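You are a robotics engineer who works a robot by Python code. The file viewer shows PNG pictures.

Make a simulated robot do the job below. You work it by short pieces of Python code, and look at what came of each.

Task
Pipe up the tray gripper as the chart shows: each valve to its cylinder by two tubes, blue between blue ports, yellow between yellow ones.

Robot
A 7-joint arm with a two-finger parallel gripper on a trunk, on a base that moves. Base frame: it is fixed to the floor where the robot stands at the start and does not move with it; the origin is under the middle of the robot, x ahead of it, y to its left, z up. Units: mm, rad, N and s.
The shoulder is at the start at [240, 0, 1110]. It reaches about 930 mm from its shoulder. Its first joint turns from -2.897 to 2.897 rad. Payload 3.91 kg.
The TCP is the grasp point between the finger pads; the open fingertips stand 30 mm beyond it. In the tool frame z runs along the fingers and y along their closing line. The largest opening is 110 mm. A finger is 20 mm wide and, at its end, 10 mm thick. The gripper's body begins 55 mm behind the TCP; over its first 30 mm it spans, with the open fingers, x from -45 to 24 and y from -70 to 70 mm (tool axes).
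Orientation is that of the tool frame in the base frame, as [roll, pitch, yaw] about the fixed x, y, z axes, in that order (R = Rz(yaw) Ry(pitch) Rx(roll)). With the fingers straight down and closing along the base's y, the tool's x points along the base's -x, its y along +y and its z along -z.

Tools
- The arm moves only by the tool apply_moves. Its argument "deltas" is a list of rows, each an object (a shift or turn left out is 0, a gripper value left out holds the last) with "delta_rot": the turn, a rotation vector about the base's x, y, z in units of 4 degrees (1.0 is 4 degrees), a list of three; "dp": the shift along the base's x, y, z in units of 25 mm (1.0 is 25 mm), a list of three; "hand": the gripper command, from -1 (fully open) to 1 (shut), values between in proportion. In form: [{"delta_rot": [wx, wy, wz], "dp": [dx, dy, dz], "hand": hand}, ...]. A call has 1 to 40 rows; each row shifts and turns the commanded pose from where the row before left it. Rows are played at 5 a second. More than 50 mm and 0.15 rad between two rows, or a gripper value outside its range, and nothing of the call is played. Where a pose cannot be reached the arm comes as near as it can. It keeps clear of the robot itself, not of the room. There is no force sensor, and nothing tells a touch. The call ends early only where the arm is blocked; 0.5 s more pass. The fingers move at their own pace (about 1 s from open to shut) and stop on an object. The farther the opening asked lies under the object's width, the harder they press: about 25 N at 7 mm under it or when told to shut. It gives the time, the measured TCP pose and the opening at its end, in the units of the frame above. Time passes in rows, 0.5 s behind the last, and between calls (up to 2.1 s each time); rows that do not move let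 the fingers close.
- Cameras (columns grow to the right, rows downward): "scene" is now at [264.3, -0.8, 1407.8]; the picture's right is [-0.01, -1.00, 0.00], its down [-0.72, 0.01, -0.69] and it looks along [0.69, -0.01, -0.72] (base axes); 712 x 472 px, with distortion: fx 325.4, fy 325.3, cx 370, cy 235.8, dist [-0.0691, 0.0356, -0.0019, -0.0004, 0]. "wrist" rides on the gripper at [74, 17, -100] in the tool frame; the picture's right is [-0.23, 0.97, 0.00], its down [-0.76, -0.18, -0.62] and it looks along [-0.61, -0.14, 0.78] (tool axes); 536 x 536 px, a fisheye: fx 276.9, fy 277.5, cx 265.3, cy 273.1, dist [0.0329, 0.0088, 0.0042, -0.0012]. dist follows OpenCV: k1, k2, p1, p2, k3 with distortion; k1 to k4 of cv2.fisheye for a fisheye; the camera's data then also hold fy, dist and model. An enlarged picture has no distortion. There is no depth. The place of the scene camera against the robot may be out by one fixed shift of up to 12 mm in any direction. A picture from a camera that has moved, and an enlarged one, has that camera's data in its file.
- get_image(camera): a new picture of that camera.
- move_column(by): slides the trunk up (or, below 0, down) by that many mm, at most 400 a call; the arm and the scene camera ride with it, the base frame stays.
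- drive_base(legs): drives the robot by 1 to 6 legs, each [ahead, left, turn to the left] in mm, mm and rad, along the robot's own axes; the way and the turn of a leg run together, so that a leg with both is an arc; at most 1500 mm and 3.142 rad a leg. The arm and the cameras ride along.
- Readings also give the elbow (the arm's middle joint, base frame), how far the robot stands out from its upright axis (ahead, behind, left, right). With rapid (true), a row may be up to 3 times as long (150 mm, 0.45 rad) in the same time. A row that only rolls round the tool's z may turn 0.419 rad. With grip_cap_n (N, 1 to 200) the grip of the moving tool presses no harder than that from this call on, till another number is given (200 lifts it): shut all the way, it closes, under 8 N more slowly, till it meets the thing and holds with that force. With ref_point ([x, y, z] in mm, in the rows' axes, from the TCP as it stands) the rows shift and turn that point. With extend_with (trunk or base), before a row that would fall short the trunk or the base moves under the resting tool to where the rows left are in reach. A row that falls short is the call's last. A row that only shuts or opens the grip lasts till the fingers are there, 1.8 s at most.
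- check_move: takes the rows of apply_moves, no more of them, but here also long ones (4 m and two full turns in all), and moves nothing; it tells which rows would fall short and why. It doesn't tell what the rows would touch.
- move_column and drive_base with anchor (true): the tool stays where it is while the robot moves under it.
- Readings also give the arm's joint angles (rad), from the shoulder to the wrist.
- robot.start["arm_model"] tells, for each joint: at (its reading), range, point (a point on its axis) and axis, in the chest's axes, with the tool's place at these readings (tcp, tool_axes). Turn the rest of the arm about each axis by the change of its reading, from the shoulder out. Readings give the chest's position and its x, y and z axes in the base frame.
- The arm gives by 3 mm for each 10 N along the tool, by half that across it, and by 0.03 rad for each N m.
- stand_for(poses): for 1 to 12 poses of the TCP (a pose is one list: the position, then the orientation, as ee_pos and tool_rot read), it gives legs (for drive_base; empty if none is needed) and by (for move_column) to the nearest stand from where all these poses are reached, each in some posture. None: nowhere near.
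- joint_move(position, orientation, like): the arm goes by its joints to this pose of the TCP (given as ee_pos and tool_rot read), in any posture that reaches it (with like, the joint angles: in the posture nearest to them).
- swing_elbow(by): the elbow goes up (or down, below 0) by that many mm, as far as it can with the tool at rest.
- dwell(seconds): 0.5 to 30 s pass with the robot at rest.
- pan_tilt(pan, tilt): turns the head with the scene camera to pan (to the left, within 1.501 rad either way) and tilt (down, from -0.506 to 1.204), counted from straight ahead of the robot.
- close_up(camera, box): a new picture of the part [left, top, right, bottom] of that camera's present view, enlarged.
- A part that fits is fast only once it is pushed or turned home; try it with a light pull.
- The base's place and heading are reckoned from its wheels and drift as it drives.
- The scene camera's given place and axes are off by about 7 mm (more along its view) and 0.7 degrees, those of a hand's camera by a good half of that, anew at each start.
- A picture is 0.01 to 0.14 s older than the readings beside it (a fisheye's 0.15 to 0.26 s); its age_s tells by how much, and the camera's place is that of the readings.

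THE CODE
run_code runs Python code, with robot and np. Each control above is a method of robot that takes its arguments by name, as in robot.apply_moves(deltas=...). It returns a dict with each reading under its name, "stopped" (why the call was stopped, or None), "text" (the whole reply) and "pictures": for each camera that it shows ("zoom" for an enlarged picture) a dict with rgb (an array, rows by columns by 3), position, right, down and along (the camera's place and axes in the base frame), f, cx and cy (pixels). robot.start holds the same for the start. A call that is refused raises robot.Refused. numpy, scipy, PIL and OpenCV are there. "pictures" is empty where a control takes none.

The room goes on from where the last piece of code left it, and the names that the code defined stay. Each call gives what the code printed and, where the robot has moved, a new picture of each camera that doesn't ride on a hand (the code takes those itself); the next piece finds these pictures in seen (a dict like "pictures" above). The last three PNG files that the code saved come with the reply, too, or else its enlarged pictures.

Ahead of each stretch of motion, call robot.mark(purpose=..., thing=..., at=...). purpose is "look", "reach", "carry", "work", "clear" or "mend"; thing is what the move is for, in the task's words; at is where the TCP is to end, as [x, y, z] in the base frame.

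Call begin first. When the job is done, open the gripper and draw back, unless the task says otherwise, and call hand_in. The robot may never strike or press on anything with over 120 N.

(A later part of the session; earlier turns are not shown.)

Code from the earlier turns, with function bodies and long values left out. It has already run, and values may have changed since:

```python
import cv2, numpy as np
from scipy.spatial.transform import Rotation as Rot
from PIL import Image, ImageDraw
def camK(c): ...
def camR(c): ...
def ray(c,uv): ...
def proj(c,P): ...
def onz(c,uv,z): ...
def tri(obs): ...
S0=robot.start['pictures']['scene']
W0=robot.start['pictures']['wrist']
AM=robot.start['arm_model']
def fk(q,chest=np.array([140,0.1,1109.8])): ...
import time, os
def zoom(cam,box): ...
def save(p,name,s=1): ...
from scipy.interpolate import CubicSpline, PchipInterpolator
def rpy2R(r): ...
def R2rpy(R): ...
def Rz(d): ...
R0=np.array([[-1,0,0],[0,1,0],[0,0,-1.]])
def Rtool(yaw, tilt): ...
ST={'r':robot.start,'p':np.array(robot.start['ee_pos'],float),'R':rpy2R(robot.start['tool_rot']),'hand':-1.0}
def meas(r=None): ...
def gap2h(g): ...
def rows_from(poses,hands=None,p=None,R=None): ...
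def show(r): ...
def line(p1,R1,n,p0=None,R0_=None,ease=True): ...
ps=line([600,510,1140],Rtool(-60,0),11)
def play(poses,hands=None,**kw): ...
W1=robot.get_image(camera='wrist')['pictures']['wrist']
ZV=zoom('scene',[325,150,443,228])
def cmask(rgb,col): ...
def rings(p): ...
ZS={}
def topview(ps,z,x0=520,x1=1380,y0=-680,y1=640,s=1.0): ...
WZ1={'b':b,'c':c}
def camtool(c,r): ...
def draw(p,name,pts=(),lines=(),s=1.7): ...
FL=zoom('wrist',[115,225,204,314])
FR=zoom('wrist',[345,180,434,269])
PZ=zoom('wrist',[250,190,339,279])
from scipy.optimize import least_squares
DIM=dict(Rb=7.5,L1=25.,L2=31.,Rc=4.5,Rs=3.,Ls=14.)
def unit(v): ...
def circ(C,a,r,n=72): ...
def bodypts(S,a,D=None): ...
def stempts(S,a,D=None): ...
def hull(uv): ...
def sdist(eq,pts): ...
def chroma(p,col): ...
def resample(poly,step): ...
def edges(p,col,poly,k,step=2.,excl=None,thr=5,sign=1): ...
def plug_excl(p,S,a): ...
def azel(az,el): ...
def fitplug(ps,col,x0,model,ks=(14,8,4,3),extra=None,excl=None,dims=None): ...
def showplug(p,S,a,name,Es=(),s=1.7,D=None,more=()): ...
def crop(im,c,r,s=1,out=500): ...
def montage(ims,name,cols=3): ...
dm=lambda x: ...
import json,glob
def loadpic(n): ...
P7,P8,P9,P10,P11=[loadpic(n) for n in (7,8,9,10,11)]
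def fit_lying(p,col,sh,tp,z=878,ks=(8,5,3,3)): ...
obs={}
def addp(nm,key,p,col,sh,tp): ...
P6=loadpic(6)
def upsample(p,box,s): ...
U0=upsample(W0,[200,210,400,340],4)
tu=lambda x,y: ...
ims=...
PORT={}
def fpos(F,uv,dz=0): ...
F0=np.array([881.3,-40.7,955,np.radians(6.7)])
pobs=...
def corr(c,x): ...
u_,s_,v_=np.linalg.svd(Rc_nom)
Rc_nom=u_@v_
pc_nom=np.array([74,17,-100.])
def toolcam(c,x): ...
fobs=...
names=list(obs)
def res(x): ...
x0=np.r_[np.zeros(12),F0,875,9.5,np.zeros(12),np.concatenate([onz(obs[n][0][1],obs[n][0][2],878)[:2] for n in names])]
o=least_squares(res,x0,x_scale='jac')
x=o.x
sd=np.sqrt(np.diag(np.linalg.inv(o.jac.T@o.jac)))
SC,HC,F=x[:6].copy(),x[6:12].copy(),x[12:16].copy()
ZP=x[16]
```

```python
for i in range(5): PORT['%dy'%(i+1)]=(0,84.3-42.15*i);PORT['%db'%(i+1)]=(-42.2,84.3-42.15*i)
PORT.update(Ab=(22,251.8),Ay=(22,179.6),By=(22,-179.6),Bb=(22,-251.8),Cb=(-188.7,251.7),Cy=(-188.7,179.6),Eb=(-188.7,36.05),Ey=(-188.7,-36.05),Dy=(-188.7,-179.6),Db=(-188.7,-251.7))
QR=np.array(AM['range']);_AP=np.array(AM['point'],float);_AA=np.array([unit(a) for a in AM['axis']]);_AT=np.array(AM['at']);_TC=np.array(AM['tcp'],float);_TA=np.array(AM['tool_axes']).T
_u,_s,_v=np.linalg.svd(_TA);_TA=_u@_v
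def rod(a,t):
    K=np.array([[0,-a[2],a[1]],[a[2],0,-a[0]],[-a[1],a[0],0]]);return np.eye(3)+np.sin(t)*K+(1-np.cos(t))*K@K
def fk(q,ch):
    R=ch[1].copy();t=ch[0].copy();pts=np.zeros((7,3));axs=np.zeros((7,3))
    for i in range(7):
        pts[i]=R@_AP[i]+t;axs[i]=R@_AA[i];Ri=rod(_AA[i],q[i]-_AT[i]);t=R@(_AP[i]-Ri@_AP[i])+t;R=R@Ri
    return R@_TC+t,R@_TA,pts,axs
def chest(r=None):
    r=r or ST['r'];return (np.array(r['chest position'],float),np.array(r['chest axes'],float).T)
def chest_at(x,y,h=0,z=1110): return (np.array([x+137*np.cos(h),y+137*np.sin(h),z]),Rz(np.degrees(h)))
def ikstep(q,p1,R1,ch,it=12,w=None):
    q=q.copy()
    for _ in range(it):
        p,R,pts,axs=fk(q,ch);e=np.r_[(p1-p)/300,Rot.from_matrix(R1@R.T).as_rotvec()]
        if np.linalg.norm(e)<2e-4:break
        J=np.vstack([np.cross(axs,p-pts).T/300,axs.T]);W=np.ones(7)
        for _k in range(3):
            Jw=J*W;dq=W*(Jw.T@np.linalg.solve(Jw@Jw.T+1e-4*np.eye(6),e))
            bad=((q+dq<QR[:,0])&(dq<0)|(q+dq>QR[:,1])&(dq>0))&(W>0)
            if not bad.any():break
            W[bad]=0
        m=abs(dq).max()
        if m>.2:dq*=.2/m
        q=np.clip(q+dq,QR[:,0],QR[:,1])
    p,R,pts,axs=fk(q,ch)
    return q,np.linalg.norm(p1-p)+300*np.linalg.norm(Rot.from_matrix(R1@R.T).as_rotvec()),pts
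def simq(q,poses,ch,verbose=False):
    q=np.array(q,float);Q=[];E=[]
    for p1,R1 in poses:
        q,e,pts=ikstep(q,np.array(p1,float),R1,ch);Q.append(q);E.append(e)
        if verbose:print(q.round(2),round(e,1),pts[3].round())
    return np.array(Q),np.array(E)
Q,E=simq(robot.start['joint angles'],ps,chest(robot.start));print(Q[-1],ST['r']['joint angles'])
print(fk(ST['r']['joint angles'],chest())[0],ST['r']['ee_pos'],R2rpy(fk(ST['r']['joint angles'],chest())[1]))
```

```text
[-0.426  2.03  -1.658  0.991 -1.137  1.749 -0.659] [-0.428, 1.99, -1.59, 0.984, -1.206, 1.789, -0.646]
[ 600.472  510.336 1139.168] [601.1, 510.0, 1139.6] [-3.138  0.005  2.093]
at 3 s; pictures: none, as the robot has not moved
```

```python
def Rt(yaw,tilt,roll=0):
    # roll: about the horizontal line in the yaw direction
    return Rz(yaw)@Rot.from_euler('x',roll,degrees=True).as_matrix()@Rot.from_euler('y',-tilt,degrees=True).as_matrix()@R0
def w2pose(w):
    R=Rt(w[3],w[4],w[5] if len(w)>5 else 0);return np.array(w[:3],float)-30*R[:,2],R     # w[:3] is the middle of the fingertips
def pose2w(p,R,yaw_near=0):
    M=R@R0.T; yaw,roll,mt=Rot.from_matrix(M).as_euler('ZXY',degrees=True)
    yaw+=360*round((yaw_near-yaw)/360);return np.r_[p+30*R[:,2],yaw,-mt,roll]
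def pad(w): w=np.array(w,float);return np.r_[w,np.zeros(6-len(w))]
def path(ws,v=40.,wmax=0.13,acc=0.34,vend=None,slow=None):
    W=np.array([pad(w) for w in ws]);P=[w2pose(w) for w in W]
    d=np.r_[0,np.cumsum([max(np.linalg.norm(W[i+1,:3]-W[i,:3])/v,np.linalg.norm(Rot.from_matrix(P[i+1][1]@P[i][1].T).as_rotvec())/wmax,np.abs(W[i+1,3]-W[i,3])/np.degrees(wmax),1e-3) for i in range(len(W)-1)])]
    sp=PchipInterpolator(d,W,axis=0) if len(W)>2 else (lambda s:W[0]+np.outer(s/d[-1],W[1]-W[0]))
    s=np.linspace(0,d[-1],400);X=sp(s);PP=[w2pose(x) for x in X]
    c=np.array([max(np.linalg.norm(PP[i+1][0]-PP[i][0])/v,np.linalg.norm(Rot.from_matrix(PP[i+1][1]@PP[i][1].T).as_rotvec())/wmax) for i in range(399)])+1e-9
    L=np.r_[0,np.cumsum(c)];m=(L[1:]+L[:-1])/2
    vel=np.minimum(1,np.minimum(np.sqrt(2*acc*m),np.sqrt(2*acc*(L[-1]-m))))
    if slow: # (rows' worth of way at start, at end, speed share)
        a0,a1,f=slow
        if a0: vel=np.minimum(vel,np.sqrt(f*f+2*acc*np.maximum(m-a0,0)))
        if a1: vel=np.minimum(vel,np.sqrt(f*f+2*acc*np.maximum(L[-1]-m-a1,0)))
    T=np.r_[0,np.cumsum(c/vel)];n=int(np.ceil(T[-1]));ss=np.interp(np.linspace(0,T[-1],n+1)[1:],T,s)
    return [w2pose(x) for x in sp(ss)]
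def moved(p,R,b):
    # where a pose ends up if the robot goes from its present stand to b
    x,y,h=ST['r']['robot x, y, heading'];D=Rz(np.degrees(b[2]-h));return D@(p-[x,y,0])+[b[0],b[1],0],D@R
def unmoved(p,R,b):
    x,y,h=ST['r']['robot x, y, heading'];D=Rz(np.degrees(h-b[2]));return D@(p-[b[0],b[1],0])+[x,y,0],D@R
def margin(Q): return np.minimum(Q-QR[:,0],QR[:,1]-Q)
def evalseq(b,segs,z=1110,q0=None,w0=None,v=120,wm=0.3,out=True):
    ch=chest_at(*b,z=z);q=np.array(ST['r']['joint angles'] if q0 is None else q0)
    w=pose2w(*fk(q,ch)[:2],segs[0][1][0][3]) if w0 is None else w0;res=[]
    for nm,ws in segs:
        Q,E=simq(q,path([w]+list(ws),v=v,wmax=wm),ch);q=Q[-1];w=ws[-1];pts=fk(q,ch)[2]
        M=margin(Q);res.append((E.max(),M.min(),q))
        if out: print('  %-8s err %5.1f'%(nm,E.max()),'marg %.2f (j%d)'%(M.min(),M.min(0).argmin()+1),'q',q.round(2),'elbow',pts[3].round(),'wrist',pts[5].round())
    return res
# body corners seen by the hand camera
tc=toolcam(W1,HC)
for uv in [(165,700),(920,590),(130,810),(985,715),(70,970),(1070,915)]:
    d=ray(tc,(uv[0]/2,uv[1]/2));print(uv,tc['position']+d*(-55-tc['position'][2])/d[2],tc['position']+d*(24-tc['position'][0])/d[0])
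pp=lambda k,dz=0:list(fpos(F,PORT[k],dz))
for b in [(120,400,-0.3),(150,480,-0.3),(160,560,-0.4),(170,250,-0.1),(170,0,0.0)]:
  for ya in (10,50,90):
    print(b,ya)
    evalseq(b,[('grasp',[[950,480,980,-75,-40],[968,470,859,-75,-50]]),('lift',[[940,660,1150,-70,-35],[760,600,1150,-35,0],pp('Cb',90)+[ya,40],pp('Cb',12)+[ya,40]]),
      ('grasp2',[[700,250,1100,ya+20,10],[900,400,980,130,-45],[920,400,859,130,-50]]),('ins2',[[900,350,1080,100,-10],pp('1b',90)+[30,40],pp('1b',12)+[30,40]])])
```

```text
grasp2   err 418.8 marg 0.00 (j6) q [ 0.02  1.94 -1.73  2.23 -1.46  2.   -2.98] elbow [ 678.  257. 1234.] wrist [ 620.  595. 1120.]
  ins2     err 418.9 marg 0.00 (j6) q [ 0.97  1.64 -1.05  1.62 -1.46  2.   -2.98] elbow [ 481.   -3. 1154.] wrist [ 781.   85. 1334.]
(120, 400, -0.3) 50
  grasp    err   0.0 marg 0.18 (j2) q [ 0.21  1.31 -1.38  0.92 -1.03  1.47 -1.49] elbow [ 669.  190. 1024.] wrist [1015.  296. 1010.]
  lift     err 208.5 marg 0.00 (j4) q [ 1.22  0.97 -0.85  2.56 -1.46  1.81 -2.84] elbow [387.  21. 926.] wrist [ 551.  178. 1208.]
  grasp2   err 426.4 marg 0.00 (j4) q [-0.31  2.06 -2.16  2.09 -1.39  1.81 -2.84] elbow [ 674.  363. 1260.] wrist [ 624.  637. 1030.]
  ins2     err 415.7 marg 0.05 (j3) q [ 0.93  2.06 -1.68  1.83 -1.62  1.54 -2.84] elbow [ 488.   40. 1274.] wrist [ 810.  192. 1213.]
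(120, 400, -0.3) 90
  grasp    err   0.0 marg 0.18 (j2) q [ 0.21  1.31 -1.38  0.92 -1.03  1.47 -1.49] elbow [ 669.  190. 1024.] wrist [1015.  296. 1010.]
  lift     err 455.2 marg 0.04 (j4) q [ 0.86  1.18 -0.71  2.53 -1.07  1.8  -2.6 ] elbow [506.  25. 999.] wrist [ 572.  257. 1268.]
  grasp2   err 454.3 marg 0.00 (j4) q [-0.22  2.02 -2.44  2.27 -2.15  1.6  -2.6 ] elbow [ 683.  326. 1242.] wrist [614. 526. 949.]
  ins2     err 468.0 marg 0.13 (j3) q [ 0.86  2.02 -1.7   1.85 -1.58  1.6  -2.6 ] elbow [ 509.   45. 1262.] wrist [ 818.  220. 1194.]
(150, 480, -0.3) 10
  grasp    err   0.1 marg 0.18 (j2) q [ 0.41  1.29 -1.39  1.07 -1.03  1.53 -1.51] elbow [ 663.  210. 1016.] wrist [1015.  296. 1010.]
  lift     err  22.6 marg 0.01 (j7) q [ 1.94  1.39 -1.42  2.53 -1.65  1.13 -3.  ] elbow [ 183.  111. 1050.] wrist [ 529.  170. 1135.]
  grasp2   err 387.3 marg 0.01 (j7) q [-0.09  1.94 -2.01  2.18 -1.45  2.   -2.98] elbow [ 717.  369. 1225.] wrist [ 663.  673. 1037.]
  ins2     err 482.2 marg 0.01 (j6) q [ 0.92  1.94 -1.67  1.57 -1.55  1.78 -2.98] elbow [ 526.  106. 1236.] wrist [ 878.  185. 1216.]
(150, 480, -0.3) 50
  grasp    err   0.1 marg 0.18 (j2) q [ 0.41  1.29 -1.39  1.07 -1.03  1.53 -1.51] elbow [ 663.  210. 1016.] wrist [1015.  296. 1010.]
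  lift     err 374.6 marg 0.01 (j4) q [ 1.12  1.12 -0.71  2.56 -1.3   1.94 -2.43] elbow [448.  81. 978.] wrist [ 570.  279. 1255.]
  grasp2   err 487.9 marg 0.00 (j4) q [-0.06  2.02 -2.3   2.57 -2.09  1.83 -2.43] elbow [ 708.  356. 1245.] wrist [564. 564. 986.]
  ins2     err 525.1 marg 0.00 (j4) q [ 0.97  2.02 -1.69  2.06 -1.8   1.73 -2.43] elbow [ 508.  109. 1262.] wrist [ 791.  313. 1167.]
(150, 480, -0.3) 90
  grasp    err   0.1 marg 0.18 (j2) q [ 0.41  1.29 -1.39  1.07 -1.03  1.53 -1.51] elbow [ 663.  210. 1016.] wrist [1015.  296. 1010.]
  lift     err 441.3 marg 0.02 (j6) q [ 0.95  1.04 -0.41  2.44 -0.72  1.99 -2.74] elbow [494. 105. 955.] wrist [ 562.  231. 1288.]
  grasp2   err 473.4 marg 0.00 (j4) q [ 0.21  2.   -1.62  2.57 -1.54  1.99 -2.74] elbow [ 680.  282. 1259.] wrist [ 568.  601. 1132.]
  ins2     err 557.5 marg 0.00 (j4) q [ 0.85  2.   -1.62  1.64 -1.54  1.99 -2.74] elbow [ 543.  126. 1259.] wrist [ 879.  259. 1249.]
(160, 560, -0.4) 10
  grasp    err   0.1 marg 0.18 (j2) q [ 0.36  1.3  -1.39  0.99 -1.02  1.61 -1.6 ] elbow [ 656.  253. 1021.] wrist [1015.  296. 1010.]
  lift     err 211.4 marg 0.06 (j6) q [ 1.27  1.18 -0.69  2.37 -1.53  1.93 -2.67] elbow [368. 124. 999.] wrist [ 555.  241. 1285.]
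  grasp2   err 480.5 marg 0.00 (j4) q [ 0.01  2.04 -1.79  2.57 -1.46  1.93 -2.67] elbow [ 689.  369. 1266.] wrist [ 568.  662. 1094.]
  ins2     err 485.3 marg 0.00 (j4) q [ 1.14  2.04 -1.62  1.94 -1.59  1.29 -2.67] elbow [ 422.  147. 1272.] wrist [ 768.  234. 1214.]
(160, 560, -0.4) 50
  grasp    err   0.1 marg 0.18 (j2) q [ 0.36  1.3  -1.39  0.99 -1.02  1.61 -1.6 ] elbow [ 656.  253. 1021.] wrist [1015.  296. 1010.]
  lift     err 376.0 marg 0.02 (j6) q [ 1.15  1.03 -0.69  2.5  -1.31  1.99 -2.63] elbow [409. 146. 948.] wrist [ 559.  283. 1247.]
  grasp2   err 502.7 marg 0.00 (j4) q [-0.    1.97 -1.8   2.57 -1.47  1.99 -2.63] elbow [ 700.  370. 1243.] wrist [ 563.  666. 1087.]
  ins2     err 524.4 marg 0.00 (j4) q [ 0.88  1.97 -1.69  1.81 -1.68  1.75 -2.63] elbow [ 506.  158. 1246.] wrist [ 838.  289. 1187.]
(160, 560, -0.4) 90
  grasp    err   0.1 marg 0.18 (j2) q [ 0.36  1.3  -1.39  0.99 -1.02  1.61 -1.6 ] elbow [ 656.  253. 1021.] wrist [1015.  296. 1010.]
  lift     err 454.9 marg 0.01 (j6) q [ 0.99  1.03 -0.54  2.27 -0.79  2.   -2.94] elbow [454. 152. 951.] wrist [ 597.  222. 1276.]
  grasp2   err 454.7 marg 0.00 (j4) q [ 0.3   1.99 -1.58  2.57 -1.7   2.   -2.94] elbow [ 653.  282. 1256.] wrist [ 601.  621. 1139.]
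  ins2     err 573.6 marg 0.00 (j4) q [ 0.81  1.99 -1.58  1.54 -1.65  2.   -2.94] elbow [ 528.  172. 1256.] wrist [ 879.  259. 1271.]
(170, 250, -0.1) 10
  grasp    err   0.1 marg 0.18 (j2) q [ 0.42  1.26 -1.42  1.27 -1.1   1.26 -1.23] elbow [ 721.   84. 1005.] wrist [1015.  296. 1010.]
  lift     err 219.2 marg 0.02 (j6) q [ 1.3   0.87 -0.88  2.39 -1.74  1.98 -2.75] elbow [482. -55. 896.] wrist [ 675.   52. 1182.]
  grasp2   err 383.1 marg 0.01 (j6) q [ 0.09  1.94 -1.68  2.3  -1.5   2.   -2.85] elbow [ 743.  197. 1238.] wrist [ 616.  518. 1129.]
  ins2     err 388.4 marg 0.01 (j6) q [ 1.28  1.5  -1.04  2.04 -1.52  1.86 -2.9 ] elbow [ 504. -122. 1101.] wrist [ 767.   51. 1279.]
(170, 250, -0.1) 50
  grasp    err   0.1 marg 0.18 (j2) q [ 0.42  1.26 -1.42  1.27 -1.1   1.26 -1.23] elbow [ 721.   84. 1005.] wrist [1015.  296. 1010.]
  lift     err 166.8 marg 0.03 (j6) q [ 1.17  0.94 -0.76  2.5  -1.36  1.98 -2.78] elbow [520. -58. 919.] wrist [ 647.   98. 1219.]
  grasp2   err 327.9 marg 0.01 (j6) q [-0.03  1.95 -1.86  2.12 -1.46  2.   -2.96] elbow [ 746.  238. 1233.] wrist [ 653.  556. 1089.]
  ins2     err 386.0 marg 0.01 (j6) q [ 1.24  1.48 -1.    1.98 -1.53  1.94 -2.96] elbow [ 518. -117. 1096.] wrist [ 778.   40. 1292.]
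(170, 250, -0.1) 90
  grasp    err   0.1 marg 0.18 (j2) q [ 0.42  1.26 -1.42  1.27 -1.1   1.26 -1.23] elbow [ 721.   84. 1005.] wrist [1015.  296. 1010.]
  lift     err 324.8 marg 0.00 (j4) q [ 0.86  1.12 -0.63  2.57 -1.    1.85 -2.63] elbow [615. -38. 979.] wrist [ 624.  182. 1266.]
  grasp2   err 375.6 marg 0.00 (j4) q [-0.27  2.06 -2.48  2.23 -1.99  1.52 -2.63] elbow [ 728.  303. 1256.] wrist [640. 479. 953.]
  ins2     err 389.9 marg 0.03 (j3) q [ 1.36  2.01 -1.39  2.18 -1.53  1.43 -2.75] elbow [ 477.  -91. 1268.] wrist [ 764.  128. 1244.]
(170, 0, 0.0) 10
  grasp    err   0.0 marg 0.19 (j2) q [-0.02  1.32 -1.38  0.87 -1.1   1.11 -1.17] elbow [ 757.   43. 1028.] wrist [1015.  296. 1010.]
  lift     err 615.9 marg 0.06 (j6) q [-0.9   2.02 -2.5   0.36 -1.01  1.94 -1.87] elbow [ 599.  278. 1239.] wrist [ 770.  586. 1321.]
  grasp2   err 600.1 marg 0.06 (j6) q [-0.15  1.89 -1.72  1.88 -1.53  1.94 -2.88] elbow [ 741.   86. 1219.] wrist [ 633.  423. 1143.]
  ins2     err 397.7 marg 0.06 (j6) q [ 1.31  1.14 -1.32  2.48 -2.02  1.45 -2.64] elbow [ 526. -311.  968.] wrist [ 705.  -43. 1133.]
(170, 0, 0.0) 50
  grasp    err   0.0 marg 0.19 (j2) q [-0.02  1.32 -1.38  0.87 -1.1   1.11 -1.17] elbow [ 757.   43. 1028.] wrist [1015.  296. 1010.]
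  lift     err 254.3 marg 0.04 (j6) q [ 0.56  0.86 -0.97  2.47 -1.99  1.97 -2.61] elbow [ 664. -128.  890.] wrist [ 687.  103. 1167.]
  grasp2   err 403.9 marg 0.01 (j6) q [-0.15  1.9  -1.71  1.87 -1.54  2.   -2.94] elbow [ 740.   87. 1220.] wrist [ 635.  426. 1151.]
  ins2     err 385.6 marg 0.01 (j6) q [ 1.28  1.06 -1.28  2.48 -2.04  1.52 -2.68] elbow [ 530. -296.  942.] wrist [ 705.  -43. 1133.]
(170, 0, 0.0) 90
  grasp    err   0.0 marg 0.19 (j2) q [-0.02  1.32 -1.38  0.87 -1.1   1.11 -1.17] elbow [ 757.   43. 1028.] wrist [1015.  296. 1010.]
  lift     err 259.9 marg 0.00 (j4) q [ 0.72  1.35 -1.12  2.57 -1.53  1.44 -2.63] elbow [ 696. -209. 1048.] wrist [ 636.  111. 1205.]
  grasp2   err 573.8 marg 0.00 (j4) q [-0.3   1.35 -1.73  1.71 -2.04  2.01 -2.63] elbow [ 732.  135. 1027.] wrist [603. 469. 976.]
  ins2     err 484.2 marg 0.00 (j6) q [ 1.28  1.06 -1.28  2.48 -2.04  1.53 -2.68] elbow [ 530. -296.  942.] wrist [ 705.  -43. 1133.]
at 3 s; pictures: none, as the robot has not moved
```

```python
for uv in [(165,700),(920,590),(130,810),(985,715),(70,970),(1070,915)]:
    d=ray(tc,(uv[0]/2,uv[1]/2));print(uv,tc['position']+d*(-55-tc['position'][2])/d[2],tc['position']+d*(24-tc['position'][0])/d[0])
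# frame and chart features from the scene camera
cs=lambda p:corr(p,SC)
def tof(P,F_=None):
    F_=F if F_ is None else F_;return (np.array(P)-F_[:3])@Rz(np.degrees(F_[3]))
def onu(c,uv,u):
    d=ray(c,uv);n=Rz(np.degrees(F[3]))[:,0];t=(u-(c['position']-F[:3])@n)/(d@n);return tof(c['position']+t*d)
c8=cs(P8)
print('C top corners',[tof(onz(c8,(x/1.5,y/1.5),F[2])).round() for x,y in [(428,82),(893,42),(905,168),(403,207)]])
for nm,uv in [('cyl bottom',(452,331)),('beam top front',(393,350)),('beam bottom front',(418,420)),('beam top r',(1060,272))]: print(nm,onu(c8,(uv[0]/1.5,uv[1]/1.5),-204).round(),onu(c8,(uv[0]/1.5,uv[1]/1.5),-209).round())
for nm,uv in [('plate top front',(275,240)),('plate bottom front',(368,445))]: print(nm,onu(c8,(uv[0]/1.5,uv[1]/1.5),-209).round())
print('plate top back',onu(c8,(297/1.5,108/1.5),-168).round())
cv_=cs(ZV)
print('valve1 top',[tof(onz(cv_,(x/1.5,y/1.5),F[2])).round() for x,y in [(142,258),(283,250),(313,440),(162,450)]])
print('coil',[onu(cv_,(x/1.5,y/1.5),17).round() for x,y in [(148,235),(272,228)]])
ZC=cs(loadpic(18));print(ZC['f'])
zt=ZP-7
A=tof(onz(ZC,(168/1.5,698/1.5),zt));B=tof(onz(ZC,(931/1.5,651/1.5),zt));print('chart bottom',A,B)
for uv,v in [((97,78),A[1]),((936,45),B[1])]:
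    d=ray(ZC,(uv[0]/1.5,uv[1]/1.5));n=Rz(np.degrees(F[3]))[:,1];t=(v-(ZC['position']-F[:3])@n)/(d@n);print('chart top',tof(ZC['position']+t*d))
c0=cs(S0);print('table corners',[tof(onz(c0,uv,zt)).round() for uv in [(101,336),(664,276),(524,122),(193,143)]])
print('post',tof(onz(cs(P9),(247/1.5,68/1.5),zt)),tof(onz(cs(P9),(305/1.5,66/1.5),zt)),'Ybl',tof([1202.8,503.6,ZP]))
sb=zoom('scene',[150,0,600,120]);save(sb,'a.png',1.5)
```

```text
(165, 700) [ 23.59  -53.621 -55.   ] [ 24.    -53.042 -55.346]
(920, 590) [ 22.971  54.777 -55.   ] [ 24.     54.009 -55.857]
(130, 810) [ -18.614 -107.02   -55.   ] [ 24.    -49.732 -74.497]
(985, 715) [-17.428  82.34  -55.   ] [ 24.     52.592 -74.202]
(70, 970) [-16152.29  -21834.958    -55.   ] [ 24.    -49.85  -97.068]
(1070, 915) [-1107.427   835.714   -55.   ] [ 24.     51.36  -95.424]
C top corners [array([-171.,  265.,    0.]), array([-172.,  166.,    0.]), array([-208.,  164.,    0.]), array([-206.,  266.,    0.])]
cyl bottom [-204.  267.  -44.] [-209.  265.  -38.]
beam top front [-204.  280.  -49.] [-209.  278.  -42.]
beam bottom front [-204.  281.  -74.] [-209.  279.  -68.]
beam top r [-204.  135.  -44.] [-209.  135.  -38.]
plate top front [-209.  292.   -3.]
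plate bottom front [-209.  292.  -75.]
plate top back [-168.  295.   -8.]
valve1 top [array([ 18., 102.,   0.]), array([17., 66.,  0.]), array([-61.,  66.,   0.]), array([-60., 102.,   0.])]
coil [array([ 17., 100.,   8.]), array([17., 68.,  7.])]
1127.6
chart bottom [169.898 213.799 -91.868] [ 161.764 -210.306  -91.868]
chart top [341.581 213.799 163.502]
chart top [ 311.074 -210.306  172.277]
table corners [array([-282.,  569.,  -92.]), array([-287., -564.,  -92.]), array([ 401., -573.,  -92.]), array([398., 569., -92.])]
post [403.009 540.813 -91.868] [401.835 519.887 -91.868] Ybl [375.667 511.143 -84.868]
at 3 s; pictures: a.png
```

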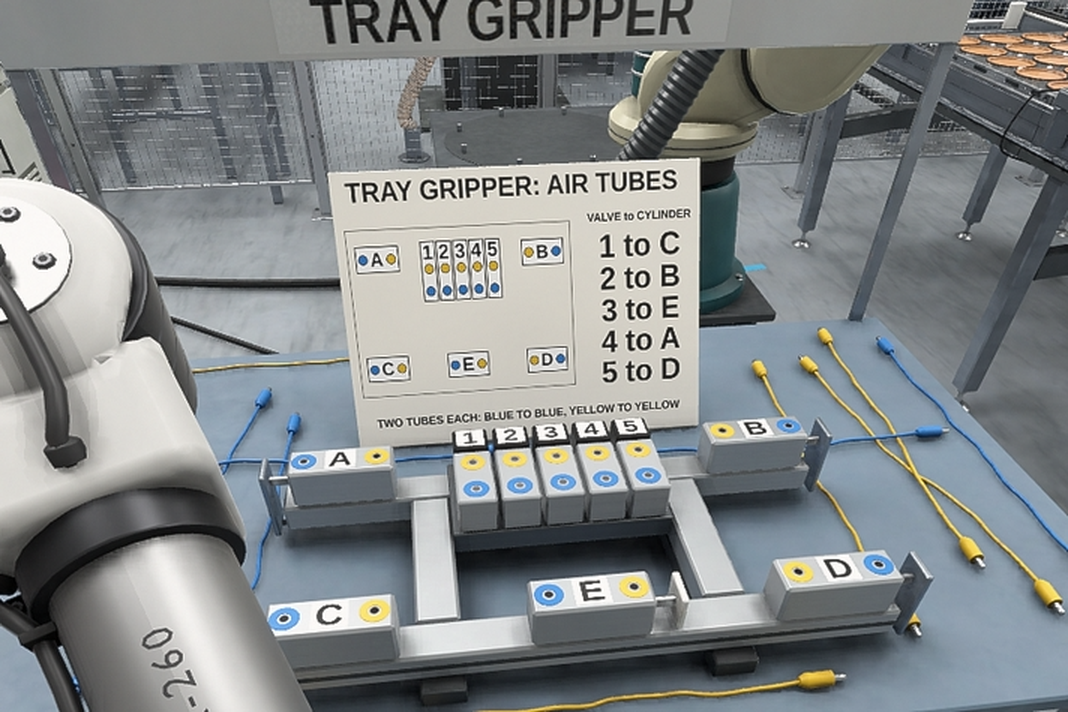

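```python
BOX={'table':[-285,400,-570,570,-130,-92],'table2':[-300,400,590,1600,-130,-92],'tray':[-110,170,640,1000,-92,-50],
'fbeam':[-209,-169,-280,280,-92,-42],'rbeam':[2,42,-280,280,-92,-42],'xb1':[-169,2,105,140,-72,-42],'xb2':[-169,2,-140,-105,-72,-42],
'C':[-207,-170,165,266,-42,0],'D':[-207,-170,-266,-165,-42,0],'E':[-207,-170,-51,51,-42,0],'A':[4,40,165,266,-42,0],'B':[4,40,-266,-165,-42,0],
'pC':[-210,-167,266,296,-75,-3],'pD':[-210,-167,-296,-266,-75,-3],'pA':[1,43,266,296,-75,-3],'pB':[1,43,-296,-266,-75,-3],'pE':[-210,-167,-80,-51,-42,-3],
'valves':[-68,17,-108,108,-72,0],'coils':[17,52,-102,102,-72,8],'post1':[402,425,520,542,-92,500],'post2':[402,425,-542,-520,-92,500],'sign':[380,430,-570,570,330,520]}
def envd(P,skip=(),F_=None):
    X=tof(P,F_);ks=[k for k in BOX if k not in skip];B=np.array([BOX[k] for k in ks],float)
    lo=B[:,0::2];hi=B[:,1::2];d=np.maximum(lo[None]-X[:,None],X[:,None]-hi[None])
    D=np.linalg.norm(np.maximum(d,0),axis=2)+np.minimum(d.max(2),0)
    e=unit([160,0,260]);n=np.array([-e[2],0,e[0]]);Y=X-[166,0,-92];c=np.c_[Y@e,Y[:,1],Y@n]
    d=np.maximum(np.array([0,-214,-40])-c,c-[310,214,0]);Dc=np.linalg.norm(np.maximum(d,0),axis=1)+np.minimum(d.max(1),0)
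    return np.c_[D,Dc],ks+['chart']
GP=[(x,y,z,0) for x in(-45,-22,0,24) for y in(-54,-27,0,27,54) for z in(-55,-75,-100,-120) if x in(-45,24) or abs(y)==54 or z==-55]+[(74,17,-100,24),(55,10,-115,22),(0,0,-140,50),(0,0,-170,55)]
GN=['body']*(len(GP)-4)+['cam','cam','flange','flange'];GP=np.array(GP,float)
def spheres(q,ch):
    p,R,pts,_=fk(q,ch);P=[GP[:,:3]@R.T+p];r=list(GP[:,3]);n=list(GN)
    P.append([pts[5]]);r.append(66);n.append('wrist')
    for t in(.2,.4,.6,.8):P.append([pts[5]+(pts[3]-pts[5])*t]);r.append(56);n.append('fore')
    P.append([pts[3]]);r.append(78);n.append('elbow')
    for t in(.25,.5):P.append([pts[3]+(pts[1]-pts[3])*t]);r.append(60);n.append('upper')
    return np.vstack(P),np.array(r),n
def clear(q,ch,only=None,skip=()):
    P,r,n=spheres(q,ch);D,ks=envd(P,skip);D=D-r[:,None]
    if only=='arm': D[:len(GP)-2]=1e3
    i,j=np.unravel_index(D.argmin(),D.shape);return D[i,j],n[i],ks[j]
def ik_locked(q,p1,R1,ch,j=2,it=40):
    q=q.copy();W=np.ones(7);W[j]=0
    for _ in range(it):
        p,R,pts,axs=fk(q,ch);e=np.r_[(p1-p)/300,Rot.from_matrix(R1@R.T).as_rotvec()]
        if np.linalg.norm(e)<5e-4:
            q[[4,6]]=(q[[4,6]]+np.pi)%(2*np.pi)-np.pi;return q
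        J=np.vstack([np.cross(axs,p-pts).T/300,axs.T])*W;dq=J.T@np.linalg.solve(J@J.T+1e-3*np.eye(6),e)
        m=abs(dq).max();q+=dq*min(1,.5/m);q[3]=max(q[3],.25)
def postures(p,R,ch,q3s=(-1.8,-1.3,-.9,-.45,0,.45,.9,1.3,1.8),mm=0.03):
    out=[];sh=ch[0]+ch[1]@[100,0,0];w=(p-205*R[:,2]-sh)@ch[1];d=np.linalg.norm(w)
    if d>721 or d<272:return out
    al=np.arccos(d/723.5)
    for q3 in q3s:
        q=np.array([-np.arctan2(w[1],w[0])-al*np.sin(q3)*np.sign(1),np.pi/2+np.arcsin(w[2]/d)+al*np.cos(q3),q3,2*al+.195,0,0,0])
        q[0]=-np.arctan2(w[1],w[0])-al*np.sin(q3)
        for _ in range(12):
            _,_,pts,axs=fk(q,ch);e=p-205*R[:,2]-pts[5]
            if np.linalg.norm(e)<.05:break
            J=np.cross(axs,pts[5]-pts)[[0,1,3]].T;dq=np.linalg.lstsq(J,e,rcond=None)[0];q[[0,1,3]]+=dq*min(1,.5/abs(dq).max())
        if np.linalg.norm(e)>1:continue
        Rw=fk(q,ch)[1];a,b,c=Rot.from_matrix(Rw.T@R).as_euler('ZYZ')
        for s in((a,-b,c),(a+np.pi,b,c+np.pi)):
            qq=q.copy();qq[4:]=(np.array(s)+np.pi)%(2*np.pi)-np.pi
            if margin(qq).min()>mm:out.append(qq)
    return out
ch=chest();p,R=fk(ST['r']['joint angles'],ch)[:2]
for q in postures(p,R,ch,q3s=(-1.59,0,1.5)):print(q,np.linalg.norm(fk(q,ch)[0]-p),abs(fk(q,ch)[1]-R).max())
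```

```text
[-0.428  1.99  -1.59   0.984  1.935 -1.789  2.495] 0.1699502711648979 0.0001811617140703341
[-0.428  1.99  -1.59   0.984 -1.206  1.789 -0.646] 0.06911142683736723 5.804186360405198e-05
[-1.484  1.942  1.5    0.984 -1.854 -1.832  1.497] 0.14327930309951645 0.0001738314825627807
[-1.484  1.942  1.5    0.984  1.288  1.832 -1.645] 0.10313522036451606 0.00012423417111795398
at 3 s; pictures: none, as the robot has not moved
```

```python
def best_posture(ch,ws,q3s=(-1.5,-.9,-.3,.3,.9,1.5),v=130,wm=0.35,allres=False,poses=None,keyidx=None):
    poses=poses or path(ws,v=v,wmax=wm,acc=5);out=[]
    sh=ch[0]+ch[1]@[100,0,0];d=np.array([np.linalg.norm(p-205*R[:,2]-sh) for p,R in poses])
    if d.max()>712 or d.min()<285: return []
    for q0 in postures(*w2pose(pad(ws[0])),ch,q3s,0.08):
        q=q0;m=9;c=(999,);ok=True
        for p,R in poses:
            q,e,pts=ikstep(q,p,R,ch);M=margin(q)
            if e>2 or M.min()<0.02: ok=False;break
            m=min(m,M.min());c=min(c,clear(q,ch,'arm'))
        if ok: out.append((min(m,.3)+min(c[0],40)/100,m,c,q0,q))
    return sorted(out,key=lambda t:-t[0])
t0=time.time()
for sx,sy in [(300,300),(380,200),(380,450),(330,420),(380,560),(400,0),(400,100),(350,100)]:
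    ch=chest_at(sx-237,sy,0,1110)
    for ya in (-20,10,50,90):
        o=best_posture(ch,[[950,480,980,-75,-40],[968,470,859,-75,-50],[940,640,1130,-70,-35],[780,580,1130,(-70+ya)/2,0],pp('Cb',90)+[ya,40],pp('Cb',12)+[ya,40]])
        if o: print((sx,sy),'Cb yaw',ya,len(o),'m %.2f'%o[0][1],o[0][2],o[0][3].round(2),o[0][4].round(2))
    for yg in (100,130,180,225,-135,-100):
      for yi in (10,60,-60):
        if abs(yg-yi)>230: continue
        o=best_posture(ch,[[900,390,980,yg,-45],[900,390,859,yg,-50],[880,350,1080,(yg*2+yi)/3,-15],pp('1b',90)+[yi,40],pp('1b',12)+[yi,40]])
        if o: print((sx,sy),'   1b',yg,yi,len(o),'m %.2f'%o[0][1],o[0][2],o[0][3].round(2),o[0][4].round(2))
print(time.time()-t0)
```

```text
380, 560)    1b 100 10 4 m 0.11 (np.float64(70.0786205344807), 'flange', 'tray') [-0.91  1.6   1.5   1.84  1.12  0.94  0.58] [0.52 1.89 1.99 1.2  1.79 1.5  1.26]
(380, 560)    1b 100 -60 4 m 0.20 (np.float64(58.84454463626595), 'flange', 'tray') [-0.91  1.6   1.5   1.84  1.12  0.94  0.58] [0.   1.67 1.61 1.61 1.9  0.95 2.43]
(380, 560)    1b 130 10 2 m 0.13 (np.float64(78.45086334275959), 'wrist', 'tray') [-0.95  1.62  1.5   2.11  1.76  0.86 -0.38] [0.52 1.87 1.97 1.2  1.81 1.52 1.26]
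(380, 560)    1b 130 -60 2 m 0.19 (np.float64(75.65592351423899), 'wrist', 'tray') [-0.95  1.62  1.5   2.11  1.76  0.86 -0.38] [0.   1.68 1.62 1.61 1.9  0.95 2.43]
(380, 560)    1b 180 10 3 m 0.12 (np.float64(78.769470919122), 'flange', 'table') [ 1.54  1.63 -1.5   2.18  1.13 -0.99 -2.34] [ 1.62  1.38 -1.21  1.2   1.68 -1.27 -0.68]
(380, 560)    1b 225 10 2 m 0.06 (np.float64(28.800522449566984), 'flange', 'pA') [ 1.53  1.6  -1.5   1.83 -1.11  0.95 -0.61] [ 1.65  1.77 -1.8   1.2  -0.78  0.92  2.27]
(380, 560)    1b -135 10 1 m 0.24 (np.float64(30.585417811748414), 'flange', 'pA') [ 1.53  1.6  -1.5   1.83  2.04 -0.95  2.53] [ 1.63  1.4  -1.25  1.2   1.72 -1.25 -0.69]
(380, 560)    1b -135 -60 2 m 0.16 (np.float64(28.78815962074637), 'flange', 'pA') [ 1.53  1.6  -1.5   1.83  2.04 -0.95  2.53] [ 1.59  1.82 -1.76  1.61  1.15 -1.07  1.25]
(380, 560)    1b -100 10 2 m 0.20 (np.float64(-13.030400589925215), 'flange', 'pA') [ 1.3   1.59 -1.5   1.41  2.34 -1.43  1.82] [ 1.63  1.41 -1.27  1.2   1.74 -1.24 -0.69]
(380, 560)    1b -100 -60 2 m 0.14 (np.float64(-13.357621256098625), 'flange', 'pA') [ 1.3   1.59 -1.5   1.41 -0.81  1.43 -1.32] [ 1.59  1.85 -1.79  1.61 -1.97  1.05 -1.88]
(400, 0)    1b 130 10 2 m 0.05 (np.float64(78.44807312380061), 'wrist', 'tray') [-1.47  1.59  1.5   1.1  -2.31 -1.39 -1.86] [-1.28  2.    1.63  2.52 -1.03 -1.14 -1.66]
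(400, 0)    1b 130 -60 1 m 0.08 (np.float64(75.65361181208252), 'wrist', 'tray') [-1.47  1.59  1.5   1.1  -2.31 -1.39 -1.86] [-1.48  1.34  1.38  2.18 -1.75 -1.21  0.4 ]
(400, 0)    1b 180 10 5 m 0.05 (np.float64(78.76957312736477), 'flange', 'table') [-1.74  1.6   1.5   1.75  1.55  0.85 -0.02] [-1.29  1.87  1.58  2.52  2.13  1.26  1.55]
(400, 0)    1b 180 60 1 m 0.03 (np.float64(25.278537009758125), 'fore', 'table') [-1.51  1.02  0.9   1.75  2.02  1.46  0.12] [-0.86  1.84  1.63  2.25  1.86  1.88  0.75]
(400, 0)    1b 225 10 3 m 0.05 (np.float64(28.814445084830922), 'flange', 'pA') [-1.58  1.6   1.5   1.92  2.24  1.3  -1.21] [-1.29  1.81  1.56  2.52  2.14  1.31  1.59]
(400, 0)    1b 225 60 5 m 0.07 (np.float64(30.95331362670673), 'flange', 'pA') [-1.58  1.6   1.5   1.92  2.24  1.3  -1.21] [-0.84  2.01  1.72  2.25  1.77  1.72  0.71]
(400, 0)    1b -135 10 3 m 0.05 (np.float64(30.571249378474135), 'flange', 'pA') [ 0.34  1.6  -1.5   1.92 -2.12  1.1   0.93] [ 1.24  1.61 -1.5   2.52 -2.13  1.29 -1.95]
(400, 0)    1b -135 60 1 m 0.07 (np.float64(28.63530101014196), 'flange', 'pA') [-1.58  1.6   1.5   1.92 -0.9  -1.3   1.93] [-0.84  2.02  1.72  2.25 -1.37 -1.71 -2.43]
(400, 0)    1b -135 -60 5 m 0.07 (np.float64(28.769250214887705), 'flange', 'pA') [ 0.34  1.6  -1.5   1.92 -2.12  1.1   0.93] [ 0.65  1.96 -1.71  2.18 -1.72  1.82 -0.62]
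(400, 0)    1b -100 10 5 m 0.05 (np.float64(-13.03071090237561), 'flange', 'pA') [ 0.41  1.59 -1.5   1.72 -1.46  0.86 -0.12] [ 1.24  1.65 -1.51  2.52 -2.13  1.25 -1.92]
(400, 0)    1b -100 -60 6 m 0.06 (np.float64(-13.357945876765115), 'flange', 'pA') [ 0.41  1.59 -1.5   1.72 -1.46  0.86 -0.12] [ 0.64  2.02 -1.75  2.18 -1.69  1.75 -0.61]
(400, 100)    1b 100 10 2 m 0.03 (np.float64(70.07891772364769), 'flange', 'tray') [-1.3   1.59  1.5   1.07 -2.34 -1.66 -1.58] [-0.91  2.08  1.67  2.47 -1.1  -1.27 -1.93]
(400, 100)    1b 100 -60 1 m 0.07 (np.float64(58.84512180906847), 'flange', 'tray') [-1.3   1.59  1.5   1.07 -2.34 -1.66 -1.58] [-1.28  1.36  1.4   2.27 -1.57 -1.14  0.09]
(400, 100)    1b 130 -60 1 m 0.17 (np.float64(75.65012031051867), 'wrist', 'tray') [-1.57  1.59  1.5   1.5  -2.24 -1.19 -2.1 ] [-1.28  1.35  1.4   2.27 -1.57 -1.15  0.09]
(400, 100)    1b 180 10 3 m 0.07 (np.float64(78.78059539012963), 'flange', 'table') [-1.72  1.61  1.5   2.02  1.77  0.87 -0.39] [-0.92  2.01  1.65  2.47  2.06  1.33  1.25]
(400, 100)    1b 180 60 1 m 0.04 (np.float64(82.11443370516145), 'flange', 'table') [-1.72  1.61  1.5   2.02  1.77  0.87 -0.39] [-0.53  2.02  1.77  2.12  1.65  1.77  0.56]
(400, 100)    1b 225 10 2 m 0.09 (np.float64(28.819189418810595), 'flange', 'pA') [-1.47  1.62  1.5   2.09  2.27  1.48 -1.43] [-0.93  1.89  1.6   2.47  2.09  1.44  1.31]
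(400, 100)    1b 225 60 4 m 0.08 (np.float64(30.9569251504266), 'flange', 'pA') [-1.47  1.62  1.5   2.09  2.27  1.48 -1.43] [-0.54  1.97  1.74  2.12  1.68  1.82  0.57]
(400, 100)    1b -135 10 2 m 0.09 (np.float64(28.169654553325586), 'elbow', 'E') [ 0.63  1.62 -1.5   2.09 -2.05  1.02  0.84] [ 1.54  1.49 -1.46  2.47 -2.03  1.19 -2.33]
(400, 100)    1b -135 60 1 m 0.04 (np.float64(28.640129128682645), 'flange', 'pA') [-1.47  1.62  1.5   2.09 -0.87 -1.48  1.71] [-0.53  2.03  1.77  2.12 -1.5  -1.77 -2.58]
(400, 100)    1b -135 -60 3 m 0.08 (np.float64(28.807193502899096), 'flange', 'pA') [-1.47  1.62  1.5   2.09 -0.87 -1.48  1.71] [-1.28  1.32  1.38  2.27 -1.55 -1.18  0.09]
(400, 100)    1b -100 10 6 m 0.09 (np.float64(-13.03015848268764), 'flange', 'pA') [ 0.66  1.6  -1.5   1.85 -1.33  0.87 -0.27] [ 1.55  1.5  -1.47  2.47 -2.02  1.18 -2.32]
(400, 100)    1b -100 60 2 m 0.25 (np.float64(-14.47368783905717), 'flange', 'pA') [ 0.66  1.6  -1.5   1.85  1.81 -0.87  2.87] [ 1.47  1.12 -1.23  2.12  1.67 -1.46 -0.47]
(400, 100)    1b -100 -60 6 m 0.04 (np.float64(-13.35737956752898), 'flange', 'pA') [ 0.66  1.6  -1.5   1.85  1.81 -0.87  2.87] [ 0.94  2.04 -1.73  2.27  1.34 -1.65  2.37]
(350, 100)    1b 100 -60 1 m 0.04 (np.float64(58.857372761055586), 'flange', 'tray') [-1.11  1.6   1.5   0.79 -2.33 -1.72 -1.52] [-1.19  1.43  1.43  2.11 -1.63 -1.07  0.16]
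(350, 100)    1b 130 10 2 m 0.06 (np.float64(41.88631388458528), 'elbow', 'table') [-1.26  1.18  0.9   1.33 -1.65 -1.62 -2.24] [-0.89  1.68  1.55  2.32 -0.97 -1.54 -1.63]
(350, 100)    1b 130 60 2 m 0.03 (np.float64(75.59619484997566), 'wrist', 'tray') [-1.42  1.59  1.5   1.33  0.9   1.21  1.06] [-0.49  2.02  1.83  1.97  1.68  1.72  0.68]
(350, 100)    1b 130 -60 2 m 0.14 (np.float64(75.65051400591511), 'wrist', 'tray') [-1.42  1.59  1.5   1.33 -2.24 -1.21 -2.08] [-1.19  1.41  1.41  2.11 -1.61 -1.1   0.16]
(350, 100)    1b 180 10 1 m 0.10 (np.float64(78.77396121951995), 'flange', 'table') [-1.59  1.6   1.5   1.88  1.79  0.88 -0.38] [-0.88  1.96  1.67  2.32  2.07  1.31  1.36]
(350, 100)    1b 180 60 3 m 0.04 (np.float64(82.109218955894), 'flange', 'table') [-1.59  1.6   1.5   1.88  1.79  0.88 -0.38] [-0.49  2.01  1.82  1.97  1.69  1.73  0.68]
(350, 100)    1b 225 10 3 m 0.18 (np.float64(28.807635844742776), 'flange', 'pA') [-1.35  1.6   1.5   1.93  2.28  1.47 -1.39] [-0.89  1.85  1.62  2.32  2.11  1.41  1.42]
(350, 100)    1b 225 60 3 m 0.09 (np.float64(29.881600240890407), 'elbow', 'E') [ 0.59  1.6  -1.5   1.93 -1.99  0.98  0.7 ] [ 1.33  1.13 -1.18  1.97 -1.51  1.47  2.64]
(350, 100)    1b -135 10 2 m 0.19 (np.float64(29.42685350929699), 'elbow', 'E') [ 0.59  1.6  -1.5   1.93 -1.99  0.98  0.7 ] [ 1.43  1.56 -1.5   2.32 -2.01  1.12 -2.32]
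(350, 100)    1b -135 -60 3 m 0.08 (np.float64(28.795485397743505), 'flange', 'pA') [-1.35  1.6   1.5   1.93 -0.86 -1.47  1.75] [-1.16  1.27  1.33  2.11 -1.53 -1.24  0.16]
(350, 100)    1b -100 10 7 m 0.18 (np.float64(-13.029925800325252), 'flange', 'pA') [ 0.59  1.59 -1.5   1.66  1.89 -0.9   2.72] [ 1.43  1.59 -1.51  2.32  1.13 -1.09  0.83]
(350, 100)    1b -100 60 4 m 0.23 (np.float64(-14.473454181258191), 'flange', 'pA') [ 0.59  1.59 -1.5   1.66  1.89 -0.9   2.72] [ 1.37  1.22 -1.26  1.97  1.69 -1.37 -0.51]
(350, 100)    1b -100 -60 4 m 0.04 (np.float64(-13.357143321354876), 'flange', 'pA') [ 0.59  1.59 -1.5   1.66 -1.25  0.9  -0.42] [ 0.87  2.03 -1.78  2.11 -1.82  1.61 -0.86]
36.3398277759552
at 3 s; pictures: none, as the robot has not moved
```

```python
_src_old=postures
def postures(p,R,ch,q3s=(-2.3,-1.9,-1.5,1.5,1.9,2.3),mm=0.03):
    out=[];sh=ch[0]+ch[1]@[100,0,0];w=(p-205*R[:,2]-sh)@ch[1];d=np.linalg.norm(w)
    if d>721 or d<272:return out
    al=np.arccos(d/723.5)
    for q3 in q3s:
        q=np.array([-np.arctan2(w[1],w[0])-al*np.sin(q3),np.pi/2+np.arcsin(w[2]/d)-al*np.cos(q3),q3,2*al+.195,0,0,0])
        for _ in range(12):
            _,_,pts,axs=fk(q,ch);e=p-205*R[:,2]-pts[5]
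            if np.linalg.norm(e)<.05:break
            J=np.cross(axs,pts[5]-pts)[[0,1,3]].T;dq=np.linalg.lstsq(J,e,rcond=None)[0];q[[0,1,3]]+=dq*min(1,.5/abs(dq).max())
        if np.linalg.norm(e)>1:continue
        Rw=fk(q,ch)[1];a,b,c=Rot.from_matrix(Rw.T@R).as_euler('ZYZ')
        for s in((a,-b,c),(a+np.pi,b,c+np.pi)):
            qq=q.copy();qq[4:]=(np.array(s)+np.pi)%(2*np.pi)-np.pi
            if margin(qq).min()>mm:out.append(qq)
    return out
Q3=(-2.3,-1.9,-1.5,1.5,1.9,2.3)
def tag(o):
    s=''
    for sg,nm in((-1,'R'),(1,'L')):
        for w,wn in((1,'+'),(-1,'-')):
            oo=[t for t in o if t[3][2]*sg>0 and t[3][5]*w>0]
            if oo: s+='%s%s%.2f '%(nm,wn,max(t[1] for t in oo))
    return s
PA={ya:path([[950,480,980,-75,-40],[968,470,859,-75,-50],[940,640,1130,-70,-35],[780,580,1130,(-70+ya)/2,0],pp('Cb',90)+[ya,40],pp('Cb',12)+[ya,40]],v=130,wmax=.35,acc=5) for ya in (-50,-20,10,50,90)}
t0=time.time()
for sz in (1110,1160):
 for sx,sy in [(340,300),(380,200),(350,420),(380,480),(400,560),(400,0),(400,100)]:
    ch=chest_at(sx-237,sy,0,sz);s=''
    for ya in PA:
        o=best_posture(ch,[[950,480,980,-75,-40]],Q3,poses=PA[ya])
        if o:s+='| %d: '%ya+tag(o)
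    print(sx,sy,sz,s)
print(time.time()-t0)
```

```text
340 300 1110 | 50: R-0.08 | 90: R-0.03 
380 200 1110 
350 420 1110 | 10: R-0.06 | 50: R-0.12 | 90: R-0.03 
380 480 1110 | -20: R+0.03 R-0.03 | 10: R-0.10 | 50: R-0.02 
400 560 1110 | -50: R+0.08 R-0.08 | -20: R+0.08 R-0.08 | 10: R-0.14 | 50: R-0.03 
400 0 1110 
400 100 1110 
340 300 1160 | 50: R-0.09 | 90: R-0.12 
380 200 1160 | 90: R-0.11 
350 420 1160 | 10: R-0.05 | 50: R-0.19 | 90: R-0.02 
380 480 1160 | 10: R-0.07 | 50: R-0.14 | 90: R-0.03 
400 560 1160 | -50: R+0.10 R-0.10 | -20: R+0.09 R-0.10 L-0.03 | 10: R-0.16 | 50: R-0.06 | 90: R-0.03 
400 0 1160 
400 100 1160 
5.184774398803711
at 3 s; pictures: none, as the robot has not moved
```

```python
def legto(b):
    x,y,h=ST['r']['robot x, y, heading'];t=b[2]-h;d=Rz(-np.degrees(h))[:2,:2]@(np.array(b[:2])-[x,y])
    V=np.eye(2) if abs(t)<1e-6 else np.array([[np.sin(t),-(1-np.cos(t))],[1-np.cos(t),np.sin(t)]])/t
    a=np.linalg.solve(V,d);return [float(a[0]),float(a[1]),float(t)]
def resync(r):
    ST['r']=r;p,R=fk(r['joint angles'],chest(r))[:2];pm,Rm=meas(r);ST['p'],ST['R']=(p+pm)/2,Rm;show(r);print('  base',r['robot x, y, heading'])
b=(139,535,-0.5);leg=legto(b);print(leg)
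tgt=moved(ST['p'],ST['R'],b)[0]
robot.mark(purpose='reach',thing='blue tube on top, left of the tray gripper',at=[float(tgt[0]),float(tgt[1]),float(tgt[2]+45)])
r=robot.drive_base(legs=[leg]);resync(r)
r=robot.move_column(by=45);resync(r);print(r['text'])
```

```text
[-1.6021362738142821, 559.1051409211424, -0.498]
t 7.3 pos [900.8, 722.5, 1138.5] rot [-3.141, 0.007, 1.616] gap 109.9 q [-0.422, 1.99, -1.588, 0.993, -1.208, 1.785, -0.644] elbow [678.7, 451.6, 1255.0] chest [257.2, 481.9, 1110.4] stopped None
  base [130.9, 545.6, -0.476]
t 8.5 pos [900.8, 720.9, 1184.0] rot [-3.141, 0.007, 1.614] gap 109.9 q [-0.422, 1.988, -1.588, 0.993, -1.21, 1.785, -0.644] elbow [673.4, 454.4, 1300.5] chest [256.5, 481.6, 1155.7] stopped None
  base [130.8, 545.5, -0.476]
time_s: 8.5
ee_pos: [900.8, 720.9, 1184.0]
tool_rot: [-3.141, 0.007, 1.614]
finger_gap: 109.9
joint angles: [-0.422, 1.988, -1.588, 0.993, -1.21, 1.785, -0.644]
elbow: [673.4, 454.4, 1300.5]
trunk travel left (down, up): [-670.0, 12.0]
robot x, y, heading: [130.8, 545.5, -0.476]
stands out: [667.0, 340.0, 607.0, 340.0]
chest position: [256.5, 481.6, 1155.7]
chest axes: [[0.8875, -0.4608, -0.0002], [0.4608, 0.8875, -0.0001], [0.0002, 0.0, 1.0]]
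head pan, tilt: [-0.009, 0.806]
at 9 s; pictures: scene
```

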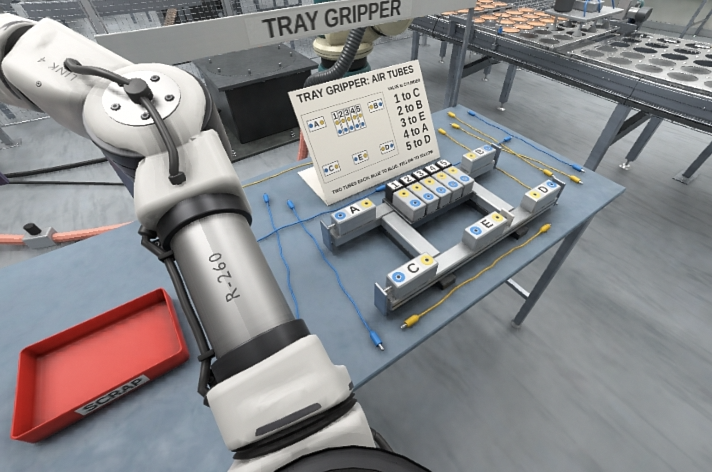

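```python
RR=12.0
PDZ={k:0. for k in PORT}
def ppos(k,dz=0,F_=None): return fpos(F if F_ is None else F_,PORT[k],PDZ[k]+dz)
def fitring(p,col,C,ks=(12,6,3,3),excl=None,freeR=True):
    # p: corrected picture; C: guess of the middle. gives the middle at the same height, radius, share of the rim found
    x=np.array([C[0],C[1],RR]);z=C[2];h,w=p['rgb'].shape[:2]
    for k in ks:
        poly=proj(p,circ([x[0],x[1],z],[0,0,1],x[2]));n0=len(resample(poly,2.)[0])
        E=edges(p,col,poly,k,excl=excl,thr=6)
        if len(E)<0.3*n0: return None
        P=onz(p,E,z)[:,:2]
        o=least_squares(lambda x:np.r_[np.linalg.norm(P-x[:2],axis=1)-x[2],(x[2]-RR)*(0.01 if freeR else 30)],x,loss='cauchy',f_scale=0.15);x=o.x
    inl=np.sum(abs(o.fun[:-1])<0.3)/n0
    return np.array([x[0],x[1],z]),x[2],inl
def zoomat(cam,c,P,half,base=None):
    uv=proj(c,P);h,w=(472,712) if cam=='scene' else (536,536)
    hx,hy=(half*712/475,half) if cam=='scene' else (half,half)
    cx=np.clip(uv[0],hx,w-hx);cy=np.clip(uv[1],hy,h-hy)
    return zoom(cam,[cx-hx,cy-hy,cx+hx,cy+hy])
def inview(p,P,m=0):
    uv=proj(p,P);h,w=p['rgb'].shape[:2];return (np.array(P)-p['position'])@p['along']>0 and m<uv[0]<w-m and m<uv[1]<h-m
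def scene_rings(zs,Fg):
    out=[]
    for z in zs:
        c=cs(z)
        for col,e,cn in rings(z):
            P=onz(c,e[0],Fg[2]);k=min([k for k in PORT if k[1]==col],key=lambda k:np.linalg.norm(ppos(k,0,Fg)-P))
            f=fitring(c,col,P,ks=(4,3,3))
            if f and f[2]>0.7 and np.linalg.norm(ppos(k,0,Fg)-P)<22: out.append((k,z,proj(c,f[0]),f[1],f[0]))
    return out
S2=seen['scene'];c=cs(S2)
zs=[zoomat('scene',c,fpos(F,uv),40) for uv in [(-20,0),(22,216),(22,-216),(-189,216),(-189,0),(-189,-216)]]
RS2=scene_rings(zs,F)
for k,z,uv,R_,P in RS2: print(k,(P-ppos(k))[:2].round(1),round(R_,2),end='; ')
RS1=scene_rings(list(ZS.values()),F)
print(len(RS1),len(RS2))
montage([Image.fromarray(z['rgb']) for z in zs],'a.png',2)
```

```text
1b [ 1.4 15.6] 12.32; 2b [ 1.8 15.8] 12.3; 3b [ 2.2 15.9] 12.32; 4b [ 2.6 16.1] 12.32; 5b [ 3.  16.2] 12.32; Bb [ 4.2 17.8] 12.33; Ey [ 3.3 14.1] 12.4; 1y [ 1.1 16.1] 12.34; 2y [ 1.5 16.3] 12.34; 3y [ 1.9 16.5] 12.35; 4y [ 2.3 16.6] 12.36; 5y [ 2.7 16.8] 12.36; By [ 3.5 17.5] 12.36; Ab [-0.4 15.8] 12.29; 1b [ 1.6 15.6] 12.3; Ay [ 0.3 16. ] 12.32; 1y [ 1.3 16.1] 12.34; 4b [ 2.5 16. ] 12.33; 5b [ 3.  16.1] 12.32; Bb [ 4.  17.7] 12.29; 3y [ 1.8 16.4] 12.34; 4y [ 2.3 16.5] 12.35; 5y [ 2.6 16.7] 12.37; By [ 3.4 17.4] 12.37; Cb [ 0.7 13.4] 12.4; Eb [ 2.8 13.7] 12.33; Cy [ 1.4 13.4] 12.42; Eb [ 2.8 13.8] 12.37; 3b [ 2.4 15.7] 12.33; Ey [ 3.4 13.8] 12.4; Dy [ 4.7 14.2] 12.43; Db [ 5.4 14.6] 12.35; Ey [ 3.2 14. ] 12.4; Dy [ 4.6 14.5] 12.42; 23 34
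at 9 s; pictures: a.png
```

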